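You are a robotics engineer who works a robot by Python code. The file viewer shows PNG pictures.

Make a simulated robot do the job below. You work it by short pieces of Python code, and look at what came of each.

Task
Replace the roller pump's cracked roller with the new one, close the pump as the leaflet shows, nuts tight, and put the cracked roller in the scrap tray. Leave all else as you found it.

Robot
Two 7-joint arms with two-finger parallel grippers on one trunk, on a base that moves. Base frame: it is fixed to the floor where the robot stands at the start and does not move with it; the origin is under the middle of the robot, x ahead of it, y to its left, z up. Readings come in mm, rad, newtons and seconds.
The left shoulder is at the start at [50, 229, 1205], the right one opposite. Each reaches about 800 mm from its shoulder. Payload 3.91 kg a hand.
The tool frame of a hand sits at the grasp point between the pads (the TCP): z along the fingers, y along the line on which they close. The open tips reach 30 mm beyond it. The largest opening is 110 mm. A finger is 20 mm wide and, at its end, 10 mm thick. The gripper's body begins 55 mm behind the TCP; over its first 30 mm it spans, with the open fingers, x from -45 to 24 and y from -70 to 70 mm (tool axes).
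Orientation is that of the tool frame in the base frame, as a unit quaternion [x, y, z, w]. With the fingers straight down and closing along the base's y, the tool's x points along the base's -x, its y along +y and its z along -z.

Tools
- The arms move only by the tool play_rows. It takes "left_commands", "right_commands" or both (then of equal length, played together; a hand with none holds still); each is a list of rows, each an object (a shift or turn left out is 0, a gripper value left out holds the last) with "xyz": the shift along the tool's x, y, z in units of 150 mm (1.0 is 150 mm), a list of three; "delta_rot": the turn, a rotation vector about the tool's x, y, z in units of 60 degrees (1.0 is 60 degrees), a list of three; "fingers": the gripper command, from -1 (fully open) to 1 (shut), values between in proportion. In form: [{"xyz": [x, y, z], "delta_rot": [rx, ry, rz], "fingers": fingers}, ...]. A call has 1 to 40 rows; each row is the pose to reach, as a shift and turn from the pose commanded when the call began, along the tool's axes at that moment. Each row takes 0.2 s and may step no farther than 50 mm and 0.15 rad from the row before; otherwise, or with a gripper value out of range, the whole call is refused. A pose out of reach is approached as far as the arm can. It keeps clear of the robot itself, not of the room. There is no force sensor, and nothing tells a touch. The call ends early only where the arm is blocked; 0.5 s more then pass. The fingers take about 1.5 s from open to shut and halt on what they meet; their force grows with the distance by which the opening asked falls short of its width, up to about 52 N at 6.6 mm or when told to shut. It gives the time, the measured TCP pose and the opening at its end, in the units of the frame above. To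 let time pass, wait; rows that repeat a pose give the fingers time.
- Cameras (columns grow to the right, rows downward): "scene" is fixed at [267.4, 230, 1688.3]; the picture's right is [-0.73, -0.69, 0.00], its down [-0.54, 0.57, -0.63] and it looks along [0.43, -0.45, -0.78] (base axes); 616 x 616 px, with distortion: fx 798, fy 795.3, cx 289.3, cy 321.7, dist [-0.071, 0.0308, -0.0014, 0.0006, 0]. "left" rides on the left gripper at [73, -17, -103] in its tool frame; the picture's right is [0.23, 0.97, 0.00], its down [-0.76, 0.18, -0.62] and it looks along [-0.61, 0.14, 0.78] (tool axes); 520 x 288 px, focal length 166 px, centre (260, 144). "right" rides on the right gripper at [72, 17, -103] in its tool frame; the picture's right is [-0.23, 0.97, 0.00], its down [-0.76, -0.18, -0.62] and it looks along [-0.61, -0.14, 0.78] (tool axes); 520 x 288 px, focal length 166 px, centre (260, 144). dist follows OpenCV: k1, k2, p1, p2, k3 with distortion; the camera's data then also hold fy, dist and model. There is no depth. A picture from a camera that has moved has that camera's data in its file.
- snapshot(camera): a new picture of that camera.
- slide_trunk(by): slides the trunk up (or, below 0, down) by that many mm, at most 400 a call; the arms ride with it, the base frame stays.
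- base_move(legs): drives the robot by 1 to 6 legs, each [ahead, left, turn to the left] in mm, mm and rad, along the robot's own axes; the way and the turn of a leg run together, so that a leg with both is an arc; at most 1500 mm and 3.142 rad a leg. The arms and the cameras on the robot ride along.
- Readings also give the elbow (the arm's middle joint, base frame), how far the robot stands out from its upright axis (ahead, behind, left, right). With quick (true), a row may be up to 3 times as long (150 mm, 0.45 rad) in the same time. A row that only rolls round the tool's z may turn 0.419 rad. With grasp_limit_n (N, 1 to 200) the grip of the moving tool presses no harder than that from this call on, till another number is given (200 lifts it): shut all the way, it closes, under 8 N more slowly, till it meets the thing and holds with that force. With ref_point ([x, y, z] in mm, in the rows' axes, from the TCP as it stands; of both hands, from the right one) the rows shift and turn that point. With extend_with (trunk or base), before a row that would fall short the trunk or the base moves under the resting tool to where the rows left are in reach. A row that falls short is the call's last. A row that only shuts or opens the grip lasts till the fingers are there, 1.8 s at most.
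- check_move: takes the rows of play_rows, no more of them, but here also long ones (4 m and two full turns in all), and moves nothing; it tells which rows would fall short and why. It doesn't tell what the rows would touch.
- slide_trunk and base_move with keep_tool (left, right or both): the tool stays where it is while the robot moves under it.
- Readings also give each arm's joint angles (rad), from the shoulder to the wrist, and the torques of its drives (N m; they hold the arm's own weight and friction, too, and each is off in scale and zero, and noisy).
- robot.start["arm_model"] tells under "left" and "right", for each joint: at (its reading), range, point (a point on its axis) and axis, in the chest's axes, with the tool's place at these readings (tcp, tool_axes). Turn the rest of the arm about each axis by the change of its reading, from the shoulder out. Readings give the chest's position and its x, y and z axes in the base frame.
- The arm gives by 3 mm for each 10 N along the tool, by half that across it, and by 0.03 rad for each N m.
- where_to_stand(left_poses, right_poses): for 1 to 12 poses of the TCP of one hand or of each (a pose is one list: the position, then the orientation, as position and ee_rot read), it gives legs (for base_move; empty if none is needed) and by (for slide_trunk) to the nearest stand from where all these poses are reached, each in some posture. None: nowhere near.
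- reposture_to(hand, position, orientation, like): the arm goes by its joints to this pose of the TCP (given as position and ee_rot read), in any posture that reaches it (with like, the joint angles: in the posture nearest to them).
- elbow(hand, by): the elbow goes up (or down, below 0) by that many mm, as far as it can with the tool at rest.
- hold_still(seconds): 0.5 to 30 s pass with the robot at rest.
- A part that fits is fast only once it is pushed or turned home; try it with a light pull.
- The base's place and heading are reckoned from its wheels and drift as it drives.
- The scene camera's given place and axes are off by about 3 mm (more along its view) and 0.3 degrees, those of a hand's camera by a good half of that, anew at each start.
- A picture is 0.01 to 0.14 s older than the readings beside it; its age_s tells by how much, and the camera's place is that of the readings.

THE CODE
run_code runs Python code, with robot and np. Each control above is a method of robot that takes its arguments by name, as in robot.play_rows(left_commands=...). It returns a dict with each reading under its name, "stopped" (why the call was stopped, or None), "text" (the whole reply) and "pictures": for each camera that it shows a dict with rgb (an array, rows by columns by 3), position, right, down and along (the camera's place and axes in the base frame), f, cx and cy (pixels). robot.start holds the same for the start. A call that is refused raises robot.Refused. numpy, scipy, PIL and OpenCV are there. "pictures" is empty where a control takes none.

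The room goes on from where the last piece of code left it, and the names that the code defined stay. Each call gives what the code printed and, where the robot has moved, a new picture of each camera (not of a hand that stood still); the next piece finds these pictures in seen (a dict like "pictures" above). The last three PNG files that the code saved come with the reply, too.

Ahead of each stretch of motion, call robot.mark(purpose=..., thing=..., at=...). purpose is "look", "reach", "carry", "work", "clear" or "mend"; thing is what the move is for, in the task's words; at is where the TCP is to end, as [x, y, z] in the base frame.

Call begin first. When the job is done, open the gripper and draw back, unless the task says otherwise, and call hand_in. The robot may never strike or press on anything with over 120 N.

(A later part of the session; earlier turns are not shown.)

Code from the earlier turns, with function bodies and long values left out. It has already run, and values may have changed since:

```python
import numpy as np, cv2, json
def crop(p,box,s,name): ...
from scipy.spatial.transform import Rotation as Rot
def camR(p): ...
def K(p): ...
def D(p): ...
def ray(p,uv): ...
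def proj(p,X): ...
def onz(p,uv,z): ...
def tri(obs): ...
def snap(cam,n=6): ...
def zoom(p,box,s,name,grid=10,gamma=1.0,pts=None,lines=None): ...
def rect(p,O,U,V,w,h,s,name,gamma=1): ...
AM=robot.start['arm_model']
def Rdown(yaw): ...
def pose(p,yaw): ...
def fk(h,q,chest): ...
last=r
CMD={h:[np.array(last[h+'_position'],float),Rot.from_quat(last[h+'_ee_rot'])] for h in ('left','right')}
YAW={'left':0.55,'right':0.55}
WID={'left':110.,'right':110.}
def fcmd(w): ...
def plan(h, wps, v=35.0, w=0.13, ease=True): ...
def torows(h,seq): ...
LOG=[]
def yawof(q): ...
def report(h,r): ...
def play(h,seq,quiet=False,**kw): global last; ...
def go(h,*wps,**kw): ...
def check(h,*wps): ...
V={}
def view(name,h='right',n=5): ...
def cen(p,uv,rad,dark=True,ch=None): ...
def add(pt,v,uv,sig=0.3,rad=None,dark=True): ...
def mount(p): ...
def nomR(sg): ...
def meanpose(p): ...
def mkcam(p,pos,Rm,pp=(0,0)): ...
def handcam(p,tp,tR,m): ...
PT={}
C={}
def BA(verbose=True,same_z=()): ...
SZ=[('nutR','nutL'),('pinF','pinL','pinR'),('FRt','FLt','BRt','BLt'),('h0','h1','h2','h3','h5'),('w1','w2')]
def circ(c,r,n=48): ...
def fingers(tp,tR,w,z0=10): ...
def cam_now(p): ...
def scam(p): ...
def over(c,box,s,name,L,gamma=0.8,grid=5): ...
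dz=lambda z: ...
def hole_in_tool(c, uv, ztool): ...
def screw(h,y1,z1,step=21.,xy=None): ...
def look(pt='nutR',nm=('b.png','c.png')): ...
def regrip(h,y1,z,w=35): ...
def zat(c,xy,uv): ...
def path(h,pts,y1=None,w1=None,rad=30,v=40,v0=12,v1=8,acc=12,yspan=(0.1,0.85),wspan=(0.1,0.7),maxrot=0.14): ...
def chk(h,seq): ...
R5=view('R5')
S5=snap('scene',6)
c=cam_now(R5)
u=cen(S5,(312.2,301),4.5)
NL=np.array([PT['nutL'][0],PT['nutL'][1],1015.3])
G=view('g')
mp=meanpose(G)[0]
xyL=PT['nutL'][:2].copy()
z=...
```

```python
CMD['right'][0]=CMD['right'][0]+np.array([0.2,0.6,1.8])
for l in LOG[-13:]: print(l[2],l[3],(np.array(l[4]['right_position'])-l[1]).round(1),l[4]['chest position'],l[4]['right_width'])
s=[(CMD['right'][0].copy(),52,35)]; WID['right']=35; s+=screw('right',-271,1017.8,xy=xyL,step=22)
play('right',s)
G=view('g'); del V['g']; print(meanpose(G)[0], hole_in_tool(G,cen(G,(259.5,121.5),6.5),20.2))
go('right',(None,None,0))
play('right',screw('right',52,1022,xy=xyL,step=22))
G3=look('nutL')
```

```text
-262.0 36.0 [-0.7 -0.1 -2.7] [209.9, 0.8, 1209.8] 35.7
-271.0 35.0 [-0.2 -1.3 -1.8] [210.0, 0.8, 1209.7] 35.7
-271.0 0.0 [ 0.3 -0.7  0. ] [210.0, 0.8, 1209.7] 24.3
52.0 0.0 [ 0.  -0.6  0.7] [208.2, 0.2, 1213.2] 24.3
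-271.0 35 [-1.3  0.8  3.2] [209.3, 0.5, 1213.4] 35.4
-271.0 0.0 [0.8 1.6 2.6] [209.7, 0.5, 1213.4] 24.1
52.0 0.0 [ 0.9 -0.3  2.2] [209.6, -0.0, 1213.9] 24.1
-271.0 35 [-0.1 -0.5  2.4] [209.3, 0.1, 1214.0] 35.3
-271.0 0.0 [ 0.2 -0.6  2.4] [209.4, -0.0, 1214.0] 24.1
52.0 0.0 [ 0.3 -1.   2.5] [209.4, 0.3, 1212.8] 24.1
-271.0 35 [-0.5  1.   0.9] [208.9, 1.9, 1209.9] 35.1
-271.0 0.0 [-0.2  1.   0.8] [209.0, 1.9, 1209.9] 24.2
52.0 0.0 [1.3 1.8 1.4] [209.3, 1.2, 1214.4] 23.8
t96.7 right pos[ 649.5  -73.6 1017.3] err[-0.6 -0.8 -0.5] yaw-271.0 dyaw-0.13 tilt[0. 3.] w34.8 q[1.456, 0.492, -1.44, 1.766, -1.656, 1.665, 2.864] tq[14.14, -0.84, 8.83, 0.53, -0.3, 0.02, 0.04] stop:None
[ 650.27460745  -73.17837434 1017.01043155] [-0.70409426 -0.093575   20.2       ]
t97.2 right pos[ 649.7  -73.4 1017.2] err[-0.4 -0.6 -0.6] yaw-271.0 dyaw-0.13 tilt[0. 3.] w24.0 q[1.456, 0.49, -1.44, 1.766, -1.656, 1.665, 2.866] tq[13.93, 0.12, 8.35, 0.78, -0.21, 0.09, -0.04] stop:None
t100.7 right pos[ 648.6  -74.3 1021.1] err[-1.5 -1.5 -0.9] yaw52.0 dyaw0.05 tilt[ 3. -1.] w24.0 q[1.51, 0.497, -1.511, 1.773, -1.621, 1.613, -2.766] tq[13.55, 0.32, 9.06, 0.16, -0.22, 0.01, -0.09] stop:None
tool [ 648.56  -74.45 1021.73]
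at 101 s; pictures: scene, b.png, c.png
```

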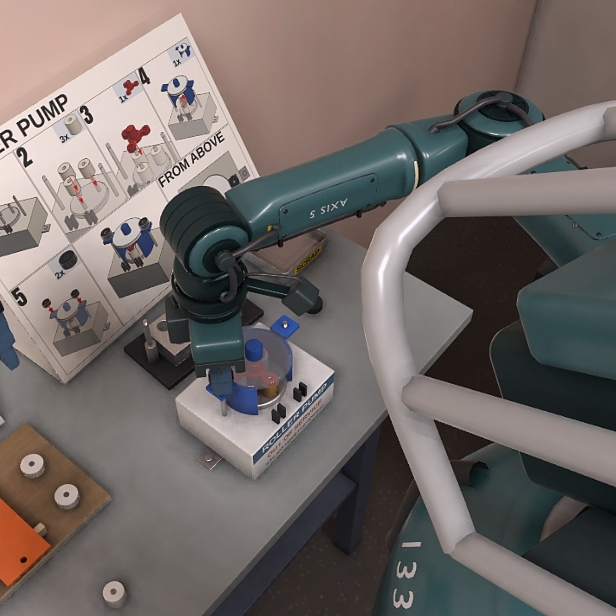

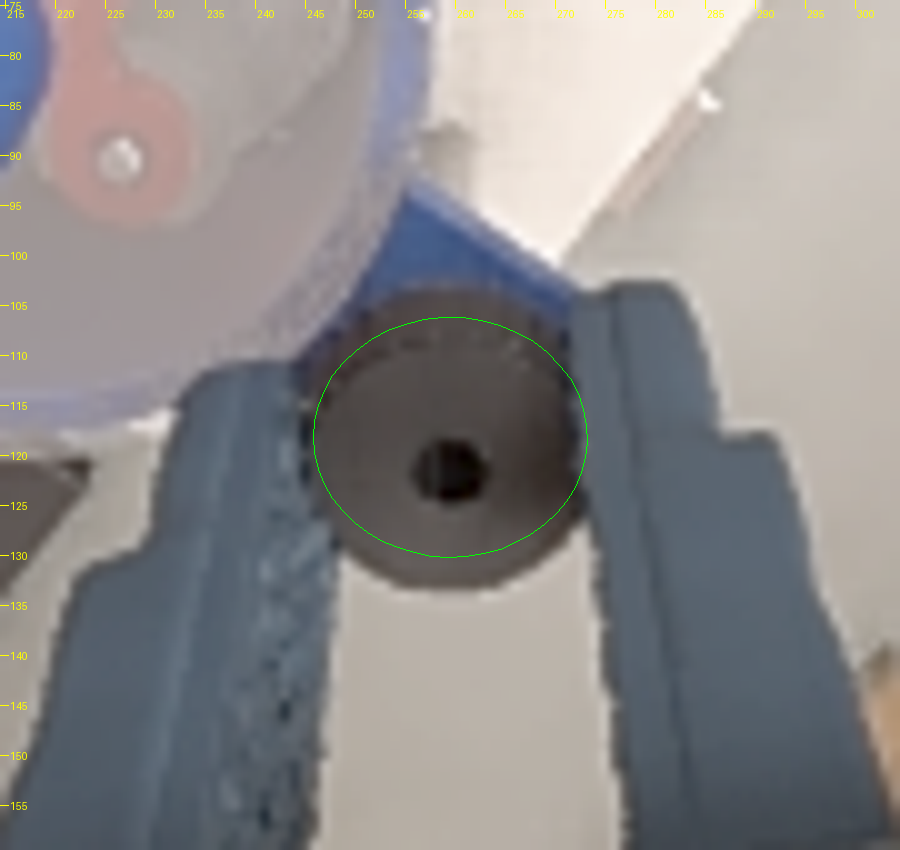

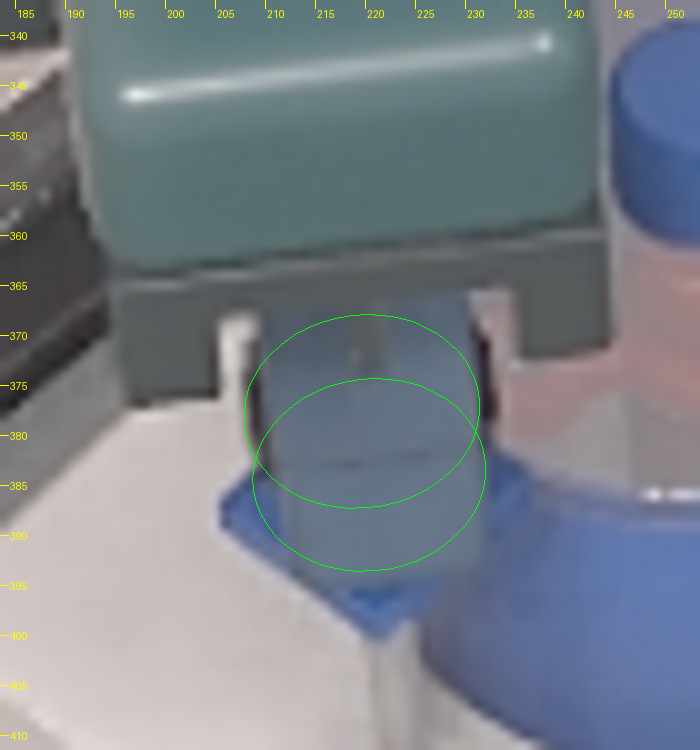

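```python
TL=np.array([715,-360,895.3])
robot.mark(purpose="carry",thing="left nut",at=TL.tolist())
seq=path('right',[[*xyL,1062],[715,-360,1045],TL],y1=0,rad=[18,70],v0=4,v1=3,acc=7,yspan=(0.1,0.7))
chk('right',seq); play('right',seq)
G=view('g'); del V['g']; print(meanpose(G)[0])
S6=snap('scene',6)
zoom(S6,(195,295,315,435),8,'a.png',gamma=0.8)
```

```text
18 every row is in reach
t104.6 right pos[ 715.5 -361.1  895.4] err[ 0.5 -1.1  0.1] yaw0.0 dyaw0.11 tilt[ 0. -2.] w24.0 q[1.297, 0.981, -1.567, 1.415, -1.691, 1.328, -2.684] tq[11.91, 1.54, 7.54, 0.42, -0.29, -0.1, -0.07] stop:None
[ 714.93848769 -360.84182978  895.59063697]
at 105 s; pictures: scene, right, a.png
```

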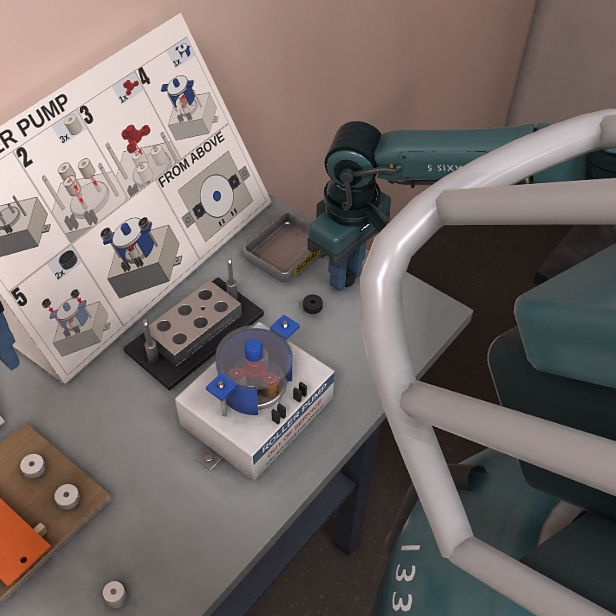

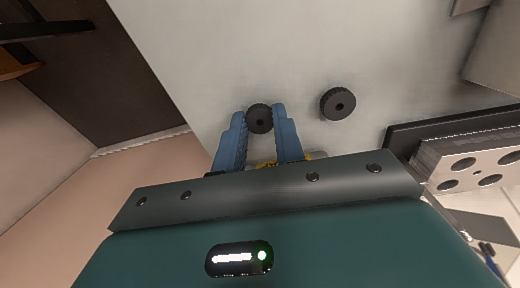

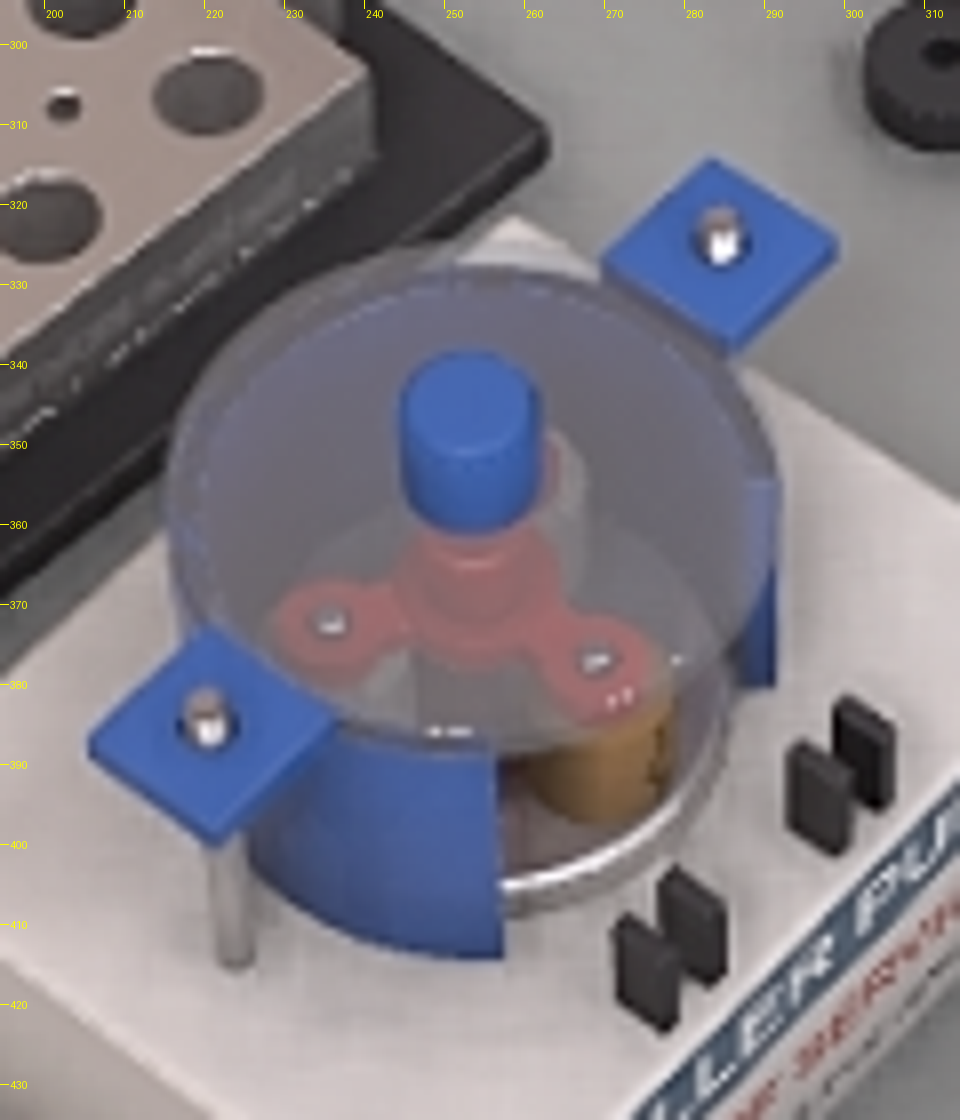

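```python
print('ear top',zat(C['S'],PT['nutR'],(284.6,324.0)),zat(C['S'],PT['nutL'],(220.6,385.1)),'tip',zat(C['S'],PT['nutR'],(284.6,321.6)),zat(C['S'],PT['nutL'],(220.2,382.0)))
robot.mark(purpose="clear",thing="left nut",at=[715,-360,930])
go('right',(None,None,36))
G=view('g'); del V['g']; GTL=G; print(cen(G,(259.5,121.5),6.5))
KN=np.array([653.7,-126.7,1013.5]); YC=3.9
robot.mark(purpose="reach",thing="pump cover",at=KN.tolist())
seq=path('right',[[715,-360,1045],[653.7,-126.7,1062],KN],y1=YC,w1=32,rad=[80,28],v0=6,v1=3,acc=9)
chk('right',seq); play('right',seq)
R6=view('R6'); c=cam_now(R6); print(meanpose(R6)[0])
over(c,(180,55,345,160),8,'b.png',[circ(PT['knob'],9),circ([*PT['nutL'][:2],980],4),circ([*PT['nutR'][:2],980],4)],gamma=0.7)
```

```text
ear top 980.5149273919657 979.2683179961125 tip 984.894423705682 985.1877144518193
t105.2 right pos[ 715.  -360.7  894.7] err[ 0.  -0.7 -0.6] yaw0.0 dyaw0.11 tilt[ 0. -2.] w35.8 q[1.295, 0.979, -1.569, 1.415, -1.693, 1.326, -2.684] tq[12.84, 2.09, 8.43, 0.71, -0.24, 0.0, 0.0] stop:None
(np.float64(259.79), np.float64(122.97))
15 every row is in reach
t108.5 right pos[ 652.9 -127.8 1012.9] err[-0.8 -1.1 -0.6] yaw3.9 dyaw-0.00 tilt[-2. -0.] w32.4 q[1.491, 0.651, -1.513, 1.826, -1.632, 1.595, -2.025] tq[13.26, -0.19, 8.47, 1.01, -0.33, -0.02, 0.03] stop:None
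[ 652.69498727 -126.90536352 1012.96903548]
at 109 s; pictures: scene, right, b.png
```

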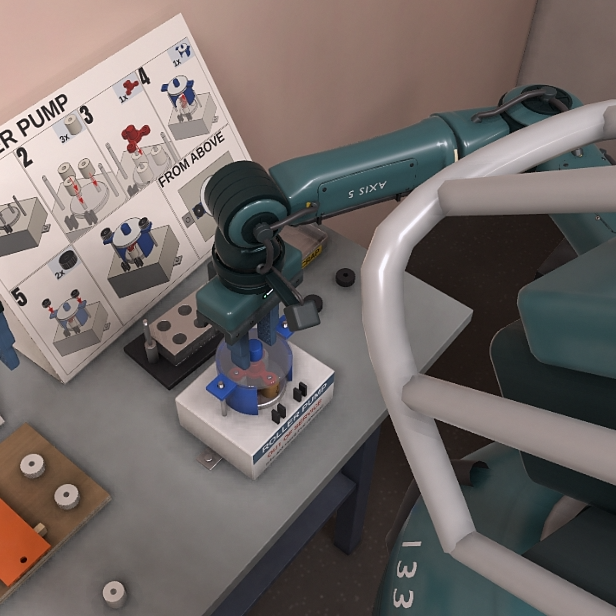

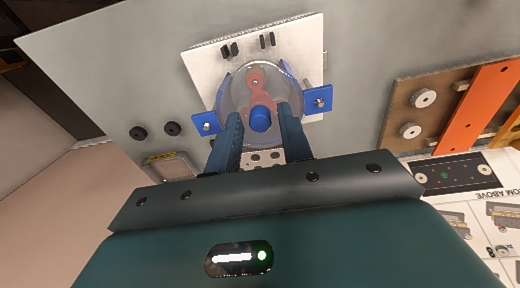

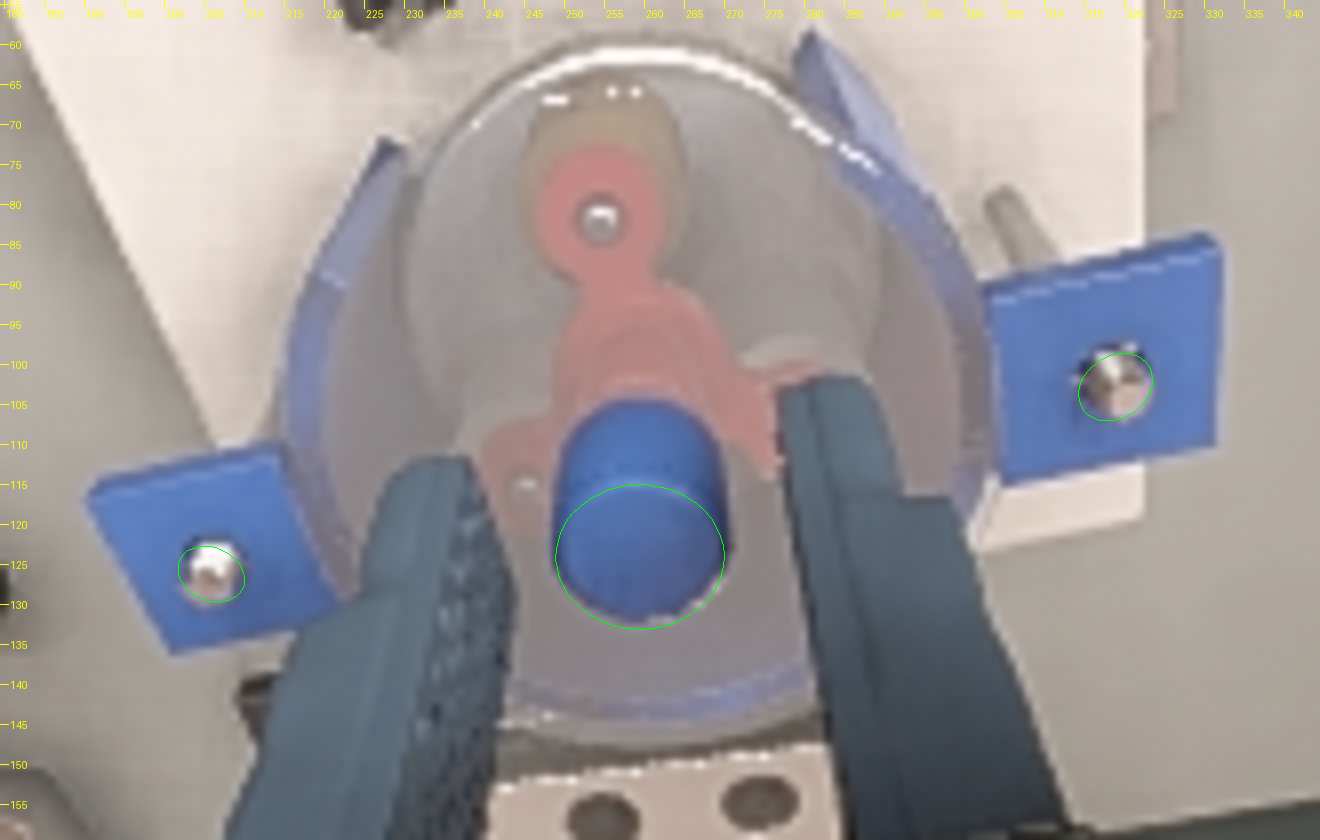

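```python
go('right',(None,None,0))
R7=view('R7'); c=cam_now(R7); print(meanpose(R7)[0])
over(c,(180,55,345,160),8,'a.png',[circ(PT['knob'],9),circ([*PT['nutL'][:2],980],4),circ([*PT['nutR'][:2],980],4)],gamma=0.7)
TC=np.array([628,-320,957.])
robot.mark(purpose="carry",thing="pump cover",at=TC.tolist())
go('right',(KN+dz(3),None,0,3),(KN+dz(10),None,0,7),(KN+dz(40),None,0,15),(KN+dz(80),None,0,20))
R8=view('R8'); c=cam_now(R8); S8=snap('scene',5)
over(c,(180,30,345,160),8,'b.png',[circ([*PT['nutL'][:2],985],3),circ([*PT['nutR'][:2],985],3)],gamma=0.7)
zoom(S8,(180,260,330,435),7,'c.png',gamma=0.8)
```

```text
t109.3 right pos[ 652.8 -127.7 1012.8] err[-0.9 -1.  -0.7] yaw3.9 dyaw-0.00 tilt[0. 0.] w18.5 q[1.491, 0.651, -1.513, 1.827, -1.632, 1.595, -2.025] tq[13.49, -0.19, 8.5, 0.51, -0.3, 0.05, -0.02] stop:None
[ 652.61069232 -126.76011757 1012.96599945]
t110.9 right pos[ 652.4 -127.8 1094.7] err[-1.3 -1.1  1.2] yaw3.9 dyaw-0.00 tilt[-2. -0.] w18.5 q[1.62, 0.637, -1.419, 1.805, -1.491, 1.738, -2.021] tq[13.86, -0.93, 8.69, -0.68, -0.3, 0.05, -0.02] stop:None
at 111 s; pictures: scene, right, a.png, b.png, c.png
```

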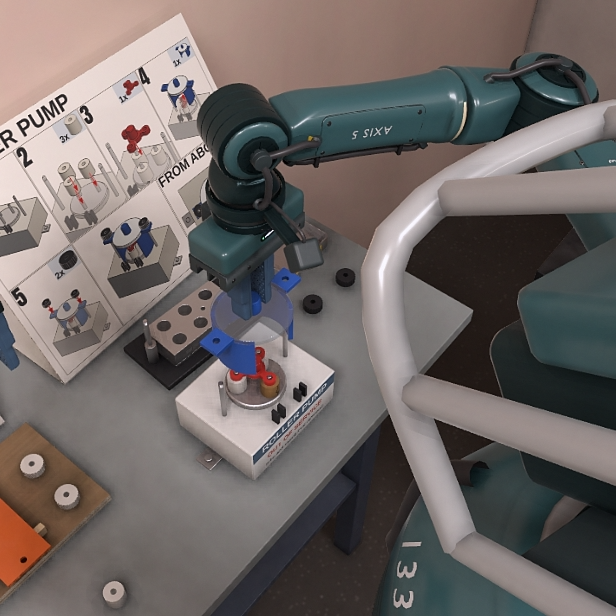

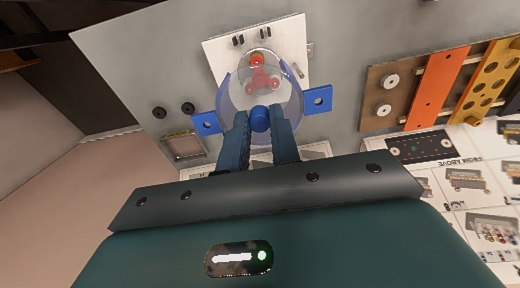

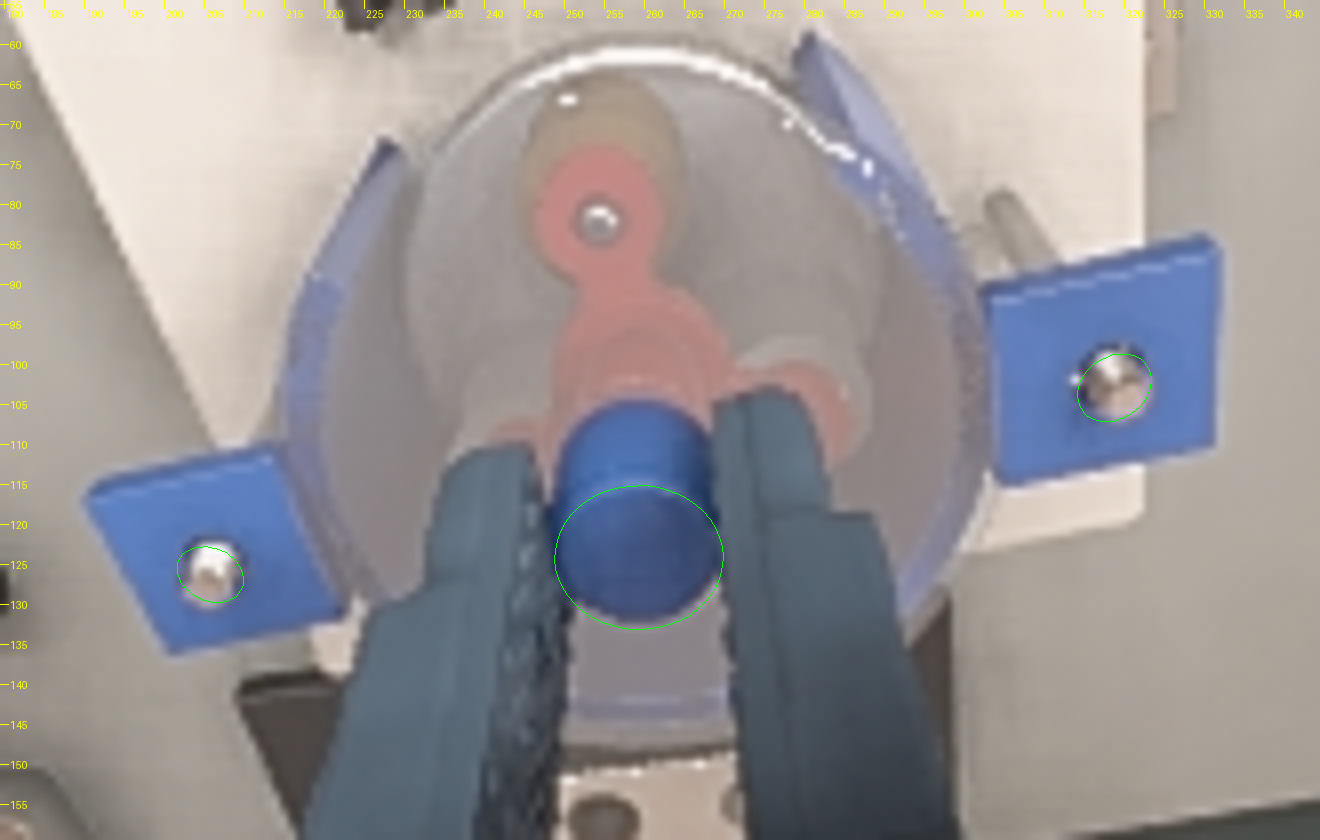

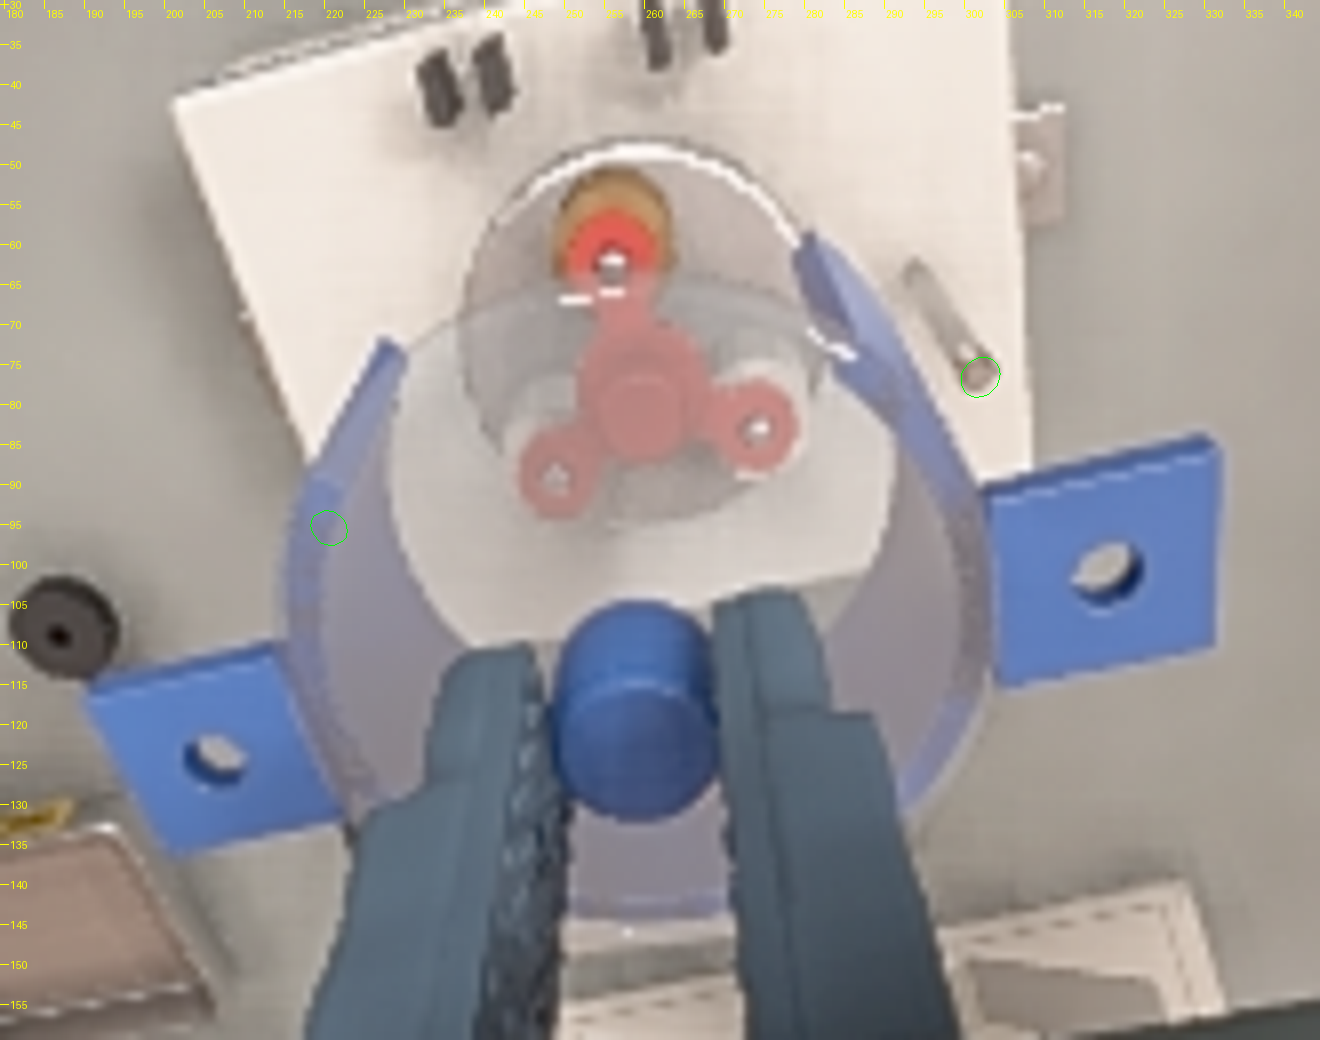

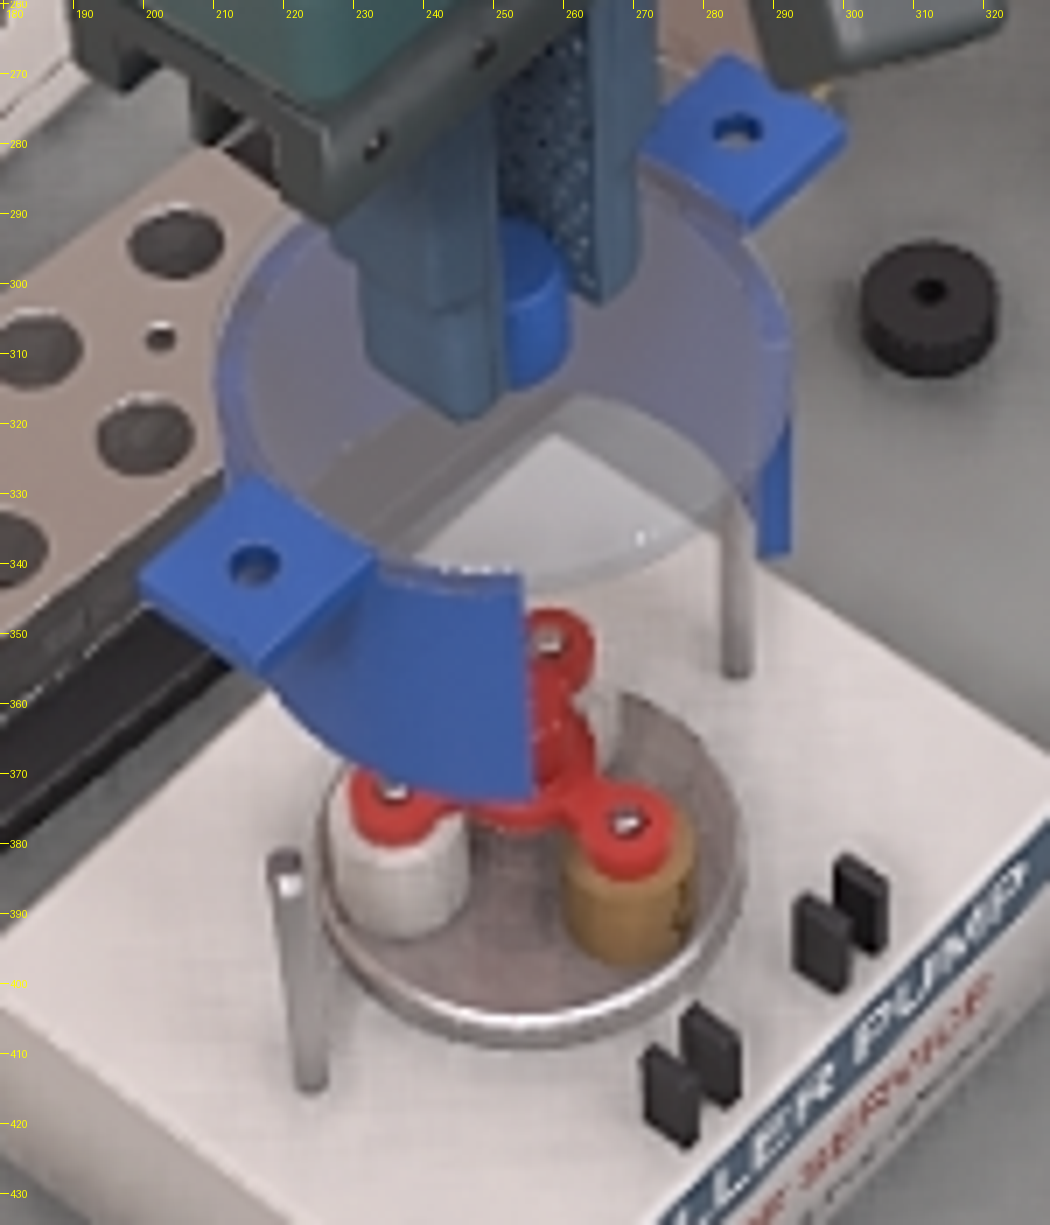

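```python
c7=cam_now(R7); c8=cam_now(R8); d=meanpose(R8)[0]-meanpose(R7)[0]; print(d)
X,e=tri([(C['S'],(257.3,414.3)),(c7,(281,58.3))]); print(X,e,np.linalg.norm(X[:2]-PT['knob'][:2]))
X,e=tri([(C['S'],(254.7,374.0)),(c8,(281,58.3))]); print(X,e)
X,e=tri([(C['S'],(291.5,380.3)),(c7,(227.3,71.7))]); print(X,e,np.linalg.norm(X[:2]-PT['knob'][:2]))
print('holes',cen(R8,(317.8,101),6,dark=False),)
```

```text
[-6.78546945e-02 -5.01466178e-01  8.13464289e+01]
[621.6 -98.  922.1] [[0.3, 0.1], [0.2, 0.3]] 43.07358969526414
[ 622.   -98.2 1001.1] [[0.4, 0.1], [0.2, 0.4]]
[ 625.4 -158.2  922.8] [[0.2, 0.0], [0.2, 0.2]] 42.3447011240376
holes (np.float64(317.3), np.float64(100.52))
at 111 s; pictures: none, as the robot has not moved
```

```python
TC=np.array([628,-320,954.8])
robot.mark(purpose="carry",thing="pump cover",at=TC.tolist())
seq=path('right',[[628,-320,1100],TC],rad=[60],v0=8,v1=3,acc=7,v=35)
print(np.array([s[0] for s in seq]).round(0).tolist())
play('right',seq)
G=view('g'); del V['g']; print(meanpose(G)[0]); GC1=G
zoom(G,(180,55,345,160),8,'a.png',gamma=0.7,grid=5)
S9=snap('scene',8)
zoom(S9,(210,310,310,425),10,'b.png',gamma=0.9,grid=5)
```

```text
[[652.0, -137.0, 1094.0], [650.0, -154.0, 1094.0], [647.0, -176.0, 1095.0], [643.0, -205.0, 1096.0], [639.0, -238.0, 1097.0], [635.0, -270.0, 1098.0], [631.0, -301.0, 1088.0], [628.0, -317.0, 1064.0], [628.0, -320.0, 1037.0], [628.0, -320.0, 1014.0], [628.0, -320.0, 995.0], [628.0, -320.0, 979.0], [628.0, -320.0, 968.0], [628.0, -320.0, 959.0], [628.0, -320.0, 955.0]]
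t114.4 right pos[ 627.6 -320.   954.8] err[-0.4  0.   0. ] yaw3.9 dyaw-0.00 tilt[0. 0.] w18.5 q[1.3, 1.185, -1.491, 1.913, -1.726, 1.442, -2.464] tq[10.32, 2.93, 8.65, 1.05, -0.31, -0.08, -0.04] stop:None
[ 627.78593111 -320.07790011  954.48010152]
at 114 s; pictures: scene, right, a.png, b.png
```

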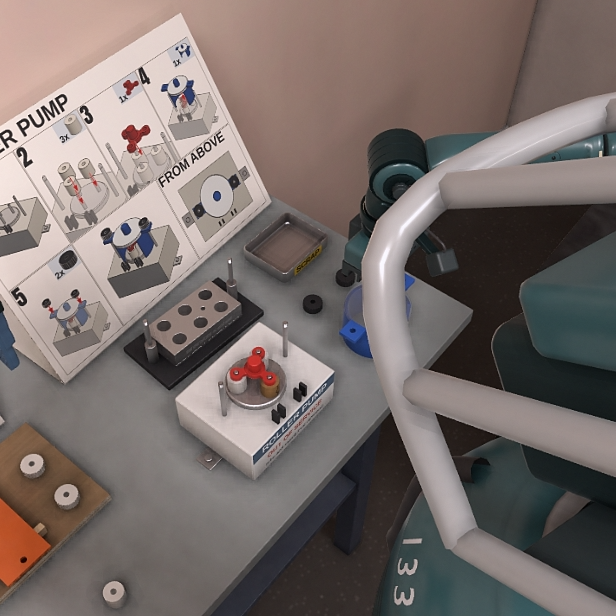

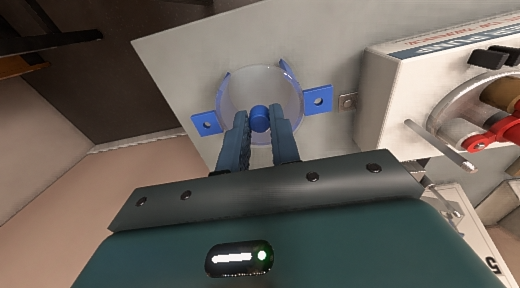

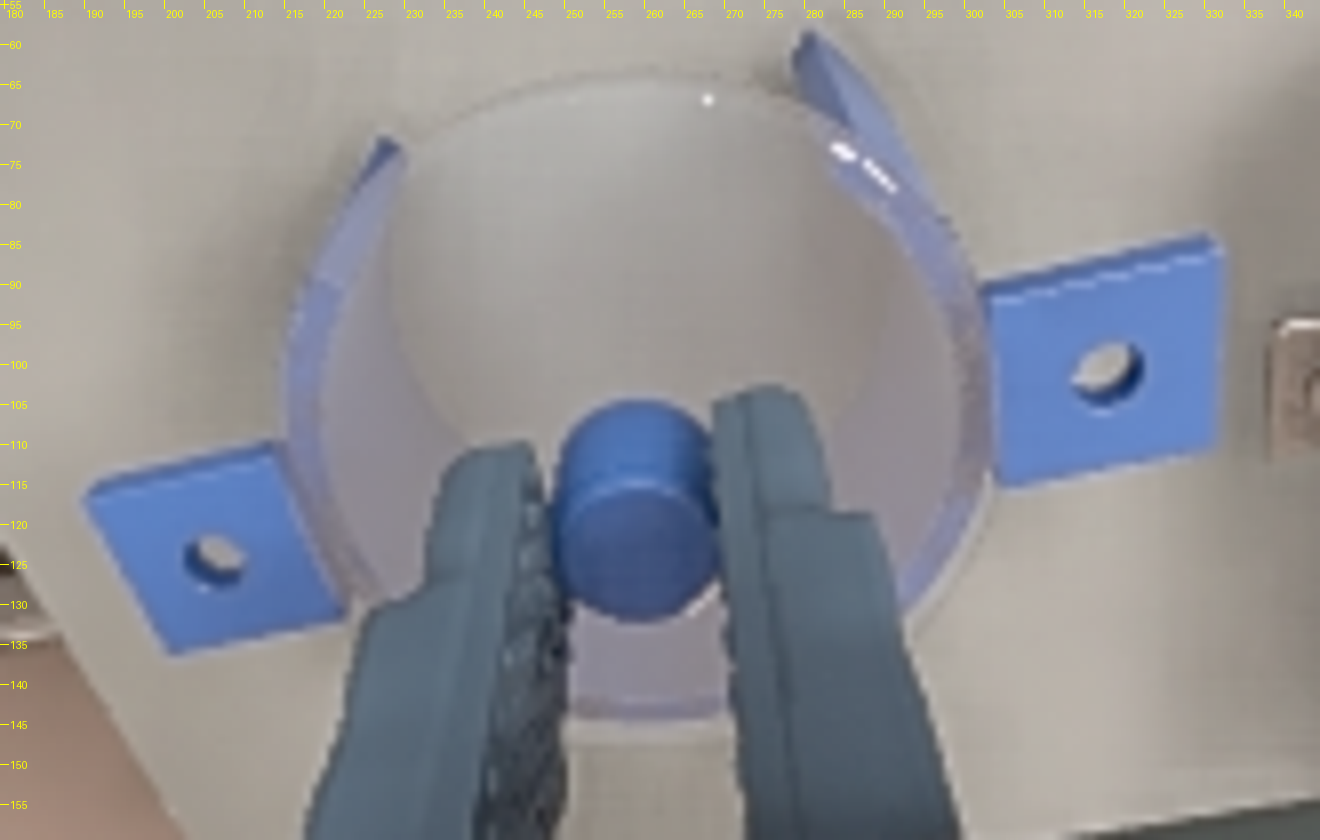

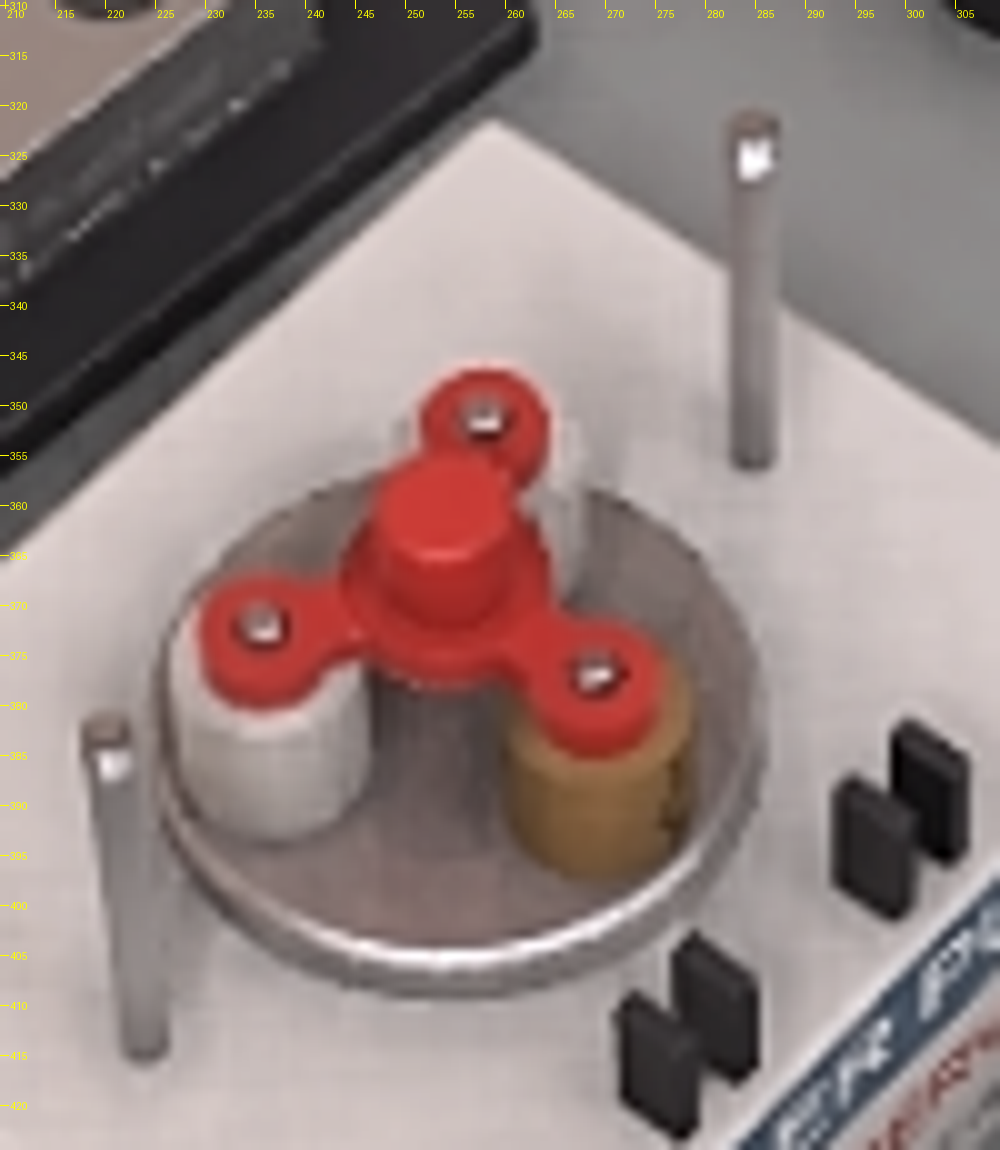

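```python
def chain(h,q):
    m=AM[h]; R=np.eye(3); t=np.zeros(3); P_=[];A_=[];Rs=[]
    for i in range(7):
        a=np.array(m['axis'][i]);a/=np.linalg.norm(a);p=np.array(m['point'][i])
        P_.append(R@p+t);A_.append(R@a)
        Ri=Rot.from_rotvec(a*(q[i]-m['at'][i])).as_matrix(); t=t+R@(p-Ri@p); R=R@Ri; Rs.append(R)
    return np.array(P_)/1000,np.array(A_),Rs,(R@np.array(m['tcp'])+t)/1000
def regress(q):
    P_,A_,Rs,tc=chain('right',q); up=np.array([0,0,9.81]); Y=np.zeros((7,28+7))
    for j in range(7):
        for l in range(j,7):
            Y[j,4*l]=A_[j]@np.cross(P_[l]-P_[j],up)
            for k in range(3): Y[j,4*l+1+k]=A_[j]@np.cross(Rs[l][:,k]*0.1,up)
        Y[j,28+j]=0.3
    return Y
def jac(q):
    P_,A_,Rs,tc=chain('right',q); return np.cross(A_,tc-P_)
for i,l in enumerate(LOG): print(i,l[1].round(0),l[2],l[3],end=' | ')
free=[i for i,l in enumerate(LOG) if l[3]>30]+[len(LOG)-2]
sig=np.array([.45,.45,.25,.45,.05,.05,.05])
def gfit(free):
    global TH
    Y=np.vstack([regress(LOG[i][4]['right_joint angles'])/sig[:,None] for i in free]); b=np.concatenate([np.array(LOG[i][4]['right_joint torques'])/sig for i in free])
    TH=np.linalg.solve(Y.T@Y+np.eye(35)*0.3,Y.T@b); print('rms',((Y@TH-b).reshape(-1,7)*sig).std(0).round(2))
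def force(r):
    q=r['right_joint angles']; d=np.array(r['right_joint torques'])-regress(q)@TH
    return -np.linalg.lstsq(jac(q)/sig[:,None],d/sig,rcond=None)[0]
gfit(free)
for i,l in enumerate(LOG): print(i,l[3],force(l[4]).round(1),end=' | ')
X,e=tri([(C['S'],(253.7,360.1)),(c8,(259.3,81.3))]); print('\nspider knob',X,e)
ctr=(PT['pinF']+PT['pinL']+PT['pinR'])/3; print(ctr,[ (np.linalg.norm(PT[k]-ctr),np.degrees(np.arctan2(*(PT[k]-ctr)[1::-1]))) for k in ('pinF','pinL','pinR')])
print(zat(C['S'],ctr,(253.7,360.1)))
L=[circ([*ctr[:2],968],7.5),circ([*ctr[:2],955.5],7.5),circ([*ctr[:2],955.5],12),circ([*ctr[:2],928],33)]
for k in ('pinF','pinL','pinR'): L+=[circ([*PT[k][:2],955.5],7.5),circ([*PT[k][:2],950],11),circ([*PT[k][:2],928],11)]
over(scam(S9),(215,335,295,415),13,'a.png',L,gamma=0.9)
```

```text
0 [ 645. -180. 1085.] -90.0 75.0 | 1 [ 654. -182. 1062.] -180.0 55.0 | 2 [ 657. -183. 1038.] -270.0 44.0 | 3 [ 658. -180. 1014.] -282.0 36.0 | 4 [ 658. -180. 1014.] -282.0 0.0 | 5 [ 658. -180. 1014.] -150.0 0.0 | 6 [ 658. -180. 1018.] 42.0 0.0 | 7 [ 658. -180. 1015.] -282.0 35 | 8 [ 658. -180. 1015.] -282.0 0.0 | 9 [ 658. -180. 1019.] 42.0 0.0 | 10 [ 658. -180. 1016.] -282.0 35 | 11 [ 658. -180. 1016.] -282.0 0.0 | 12 [ 658. -180. 1020.] 42.0 0.0 | 13 [ 658. -180. 1017.] -282.0 35 | 14 [ 658. -180. 1017.] -282.0 0.0 | 15 [ 658. -180. 1021.] 42.0 0.0 | 16 [ 658. -180. 1018.] -282.0 35 | 17 [ 658. -180. 1018.] -282.0 0.0 | 18 [ 658. -180. 1022.] 42.0 0.0 | 19 [ 715. -295.  893.] 10.0 0.0 | 20 [ 715. -295.  896.] 10.0 36.0 | 21 [ 650.  -73. 1028.] -262.0 36.0 | 22 [ 650.  -73. 1015.] -271.0 35.0 | 23 [ 650.  -73. 1014.] -271.0 0.0 | 24 [ 650.  -73. 1015.] 52.0 0.0 | 25 [ 650.  -73. 1015.] -271.0 35 | 26 [ 650.  -73. 1015.] -271.0 0.0 | 27 [ 650.  -73. 1016.] 52.0 0.0 | 28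 [ 650.  -73. 1016.] -271.0 35 | 29 [ 650.  -73. 1016.] -271.0 0.0 | 30 [ 650.  -73. 1017.] 52.0 0.0 | 31 [ 650.  -73. 1016.] -271.0 35 | 32 [ 650.  -73. 1016.] -271.0 0.0 | 33 [ 650.  -73. 1018.] 52.0 0.0 | 34 [ 650.  -73. 1018.] -271.0 35 | 35 [ 650.  -73. 1018.] -271.0 0.0 | 36 [ 650.  -73. 1022.] 52.0 0.0 | 37 [ 715. -360.  895.] 0.0 0.0 | 38 [ 715. -360.  895.] 0.0 36.0 | 39 [ 654. -127. 1014.] 3.9 32.0 | 40 [ 654. -127. 1014.] 3.9 0.0 | 41 [ 654. -127. 1094.] 3.9 0.0 | 42 [ 628. -320.  955.] 3.9 0.0 | rms [0.24 0.51 0.15 0.31 0.02 0.04 0.05]
0 75.0 [-0.2 -0.2 -0.3] | 1 55.0 [ 0.1 -0.1  0.1] | 2 44.0 [ 0.1  0.1 -0.8] | 3 36.0 [ 0.  -0.1  0. ] | 4 0.0 [ 2.  -0.2  0.2] | 5 0.0 [1.8 1.4 2.6] | 6 0.0 [-1.8  0.7 -5.4] | 7 35 [-0.2  0.   0.2] | 8 0.0 [-0.9  0.5 -0.4] | 9 0.0 [-0.6  0.5 -6.6] | 10 35 [ 0.2 -0.   0.2] | 11 0.0 [ 0.5 -0.1 -0.3] | 12 0.0 [-0.5  0.7 -6.8] | 13 35 [ 0.   0.2 -0.1] | 14 0.0 [ 0.4 -0.3 -0.6] | 15 0.0 [-0.2  0.7 -6.6] | 16 35 [ 0.2  0.2 -0.9] | 17 0.0 [ 0.6 -0.1  0.5] | 18 0.0 [ 0.6  0.  -0.2] | 19 0.0 [-1.1 -0.2  7.8] | 20 36.0 [ 0.3  0.2 -0.5] | 21 36.0 [-0.2 -0.1  1. ] | 22 35.0 [-0.1 -0.2  0.3] | 23 0.0 [0.8 0.5 0.3] | 24 0.0 [ 1.3 -0.5 -6.7] | 25 35 [ 0.3 -0.   0.1] | 26 0.0 [2.6 0.3 0.4] | 27 0.0 [ 2.  -0.2  0.1] | 28 35 [-0.2 -0.3  0.2] | 29 0.0 [ 1.5 -0.  -0.3] | 30 0.0 [ 2.8 -0.1  0.8] | 31 35 [-0.1 -0.   1.1] | 32 0.0 [0.3 0.1 0.4] | 33 0.0 [1.5 1.6 0.2] | 34 35 [-0.1 -0.1 -0.6] | 35 0.0 [0.5 0.3 0.4] | 36 0.0 [ 0.2 -0.  -0.5] | 37 0.0 [-0.6 -0.2  2.9] | 38 36.0 [ 0.  -0.2 -0.2] | 39 32.0 [-0.2  0.   0.6] | 40 0.0 [0.1 0.3 0.1] | 41 0.0 [ 0.   0.3 -0.6] | 42 0.0 [-0.4 -0.  -1.1] | 
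spider knob [ 653.6 -127.   967.1] [[0.6, 0.2], [0.3, 0.5]]
[ 653.56881417 -126.3122815   955.34637019] [(np.float64(22.009323802787126), np.float64(-176.19679658702503)), (np.float64(21.8592317045114), np.float64(63.81267234825303)), (np.float64(21.937802190228272), np.float64(-55.85259035305595))]
968.3095869404186
at 114 s; pictures: a.png
```

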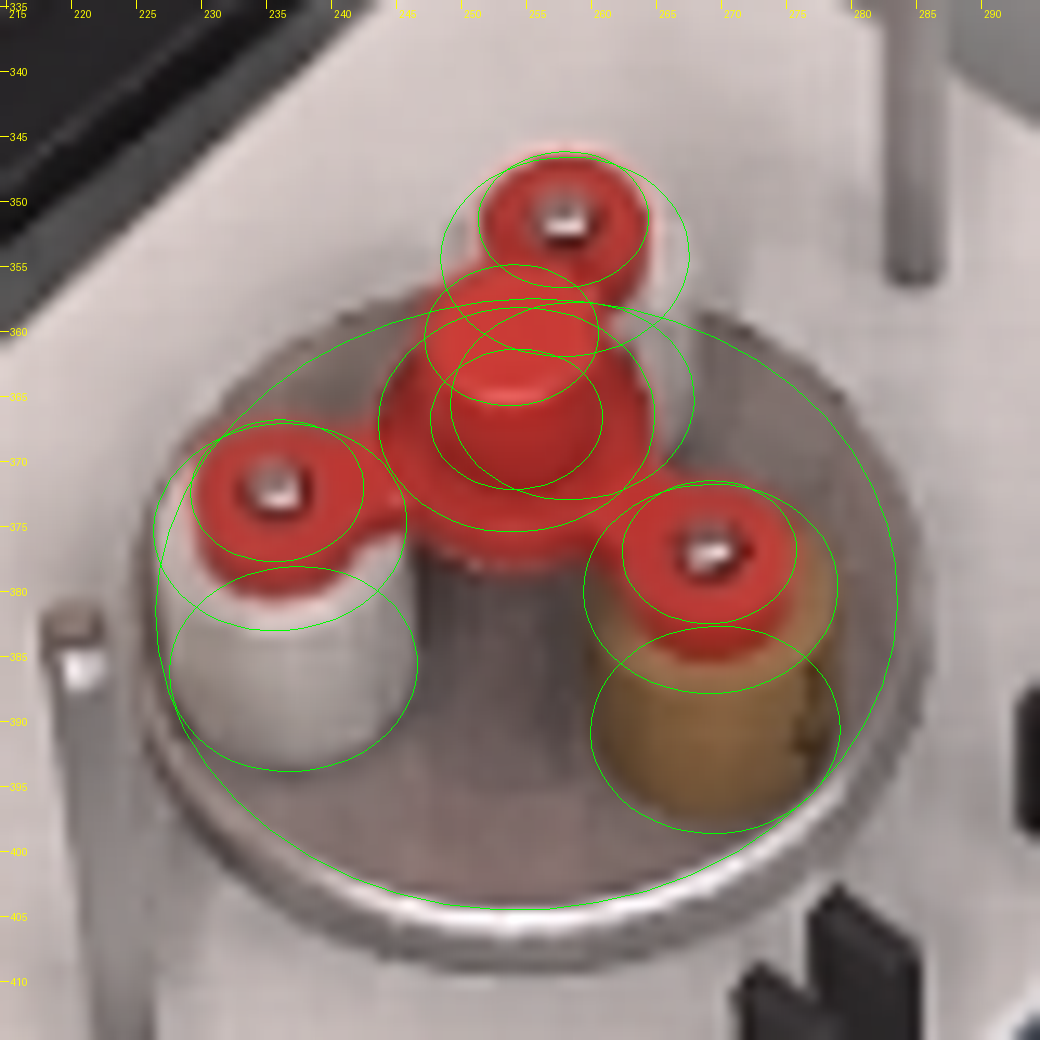

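```python
_rep=report
def report(h,r):
    p=np.array(r[h+'_position']); M=Rot.from_quat(r[h+'_ee_rot']).as_matrix()
    dy=(yawof(r[h+'_ee_rot'])-YAW[h]+180)%360-180
    print(f"t{r['t']} pos{p} err{(p-CMD[h][0]).round(1)} yaw{YAW[h]:.1f} dyaw{dy:.2f} tilt{(M[:2,2]*1000).round(0)} w{r[h+'_width']} q7 {r[h+'_joint angles'][6]} tq7 {r[h+'_joint torques'][6]} F{force(r).round(1)} stop:{r['stopped']}")
r=go('right',(TC-dz(2.3),None,0))
if force(r)[2]<0.8: r=go('right',(TC-dz(4),None,0))
TCz=r['right_position'][2]
robot.mark(purpose="clear",thing="pump cover",at=[628,-320,990])
go('right',(None,None,32))
G=view('g'); del V['g']; GC2=G; print(meanpose(G)[0])
zoom(G,(180,55,345,160),8,'a.png',gamma=0.7,grid=5)
SP=np.array([653.6,-126.6,988.3])
robot.mark(purpose="reach",thing="red spider",at=SP.tolist())
seq=path('right',[[628,-320,1045],[653.6,-126.6,1050],SP+dz(12)],w1=28,rad=[50,30],v0=6,v1=4,acc=9)
print(np.array([s[0] for s in seq]).round(0).tolist())
```

```text
t114.9 pos[ 627.7 -319.3  952.7] err[-0.3  0.7  0.2] yaw3.9 dyaw-0.00 tilt[0. 0.] w18.5 q7 -2.466 tq7 -0.03 F[-0.6  0.   2.1] stop:None
t115.5 pos[ 628.5 -319.8  953.1] err[0.5 0.2 0.6] yaw3.9 dyaw-0.00 tilt[0. 0.] w31.7 q7 -2.464 tq7 0.0 F[ 0.1  0.1 -0.7] stop:None
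[ 628.37103544 -319.65127586  952.77814561]
[[628.0, -320.0, 962.0], [628.0, -320.0, 980.0], [628.0, -319.0, 1006.0], [630.0, -304.0, 1036.0], [635.0, -269.0, 1046.0], [640.0, -232.0, 1047.0], [644.0, -197.0, 1048.0], [648.0, -167.0, 1049.0], [652.0, -142.0, 1047.0], [653.0, -128.0, 1033.0], [654.0, -127.0, 1017.0], [654.0, -127.0, 1006.0], [654.0, -127.0, 1000.0]]
at 116 s; pictures: scene, right, a.png
```

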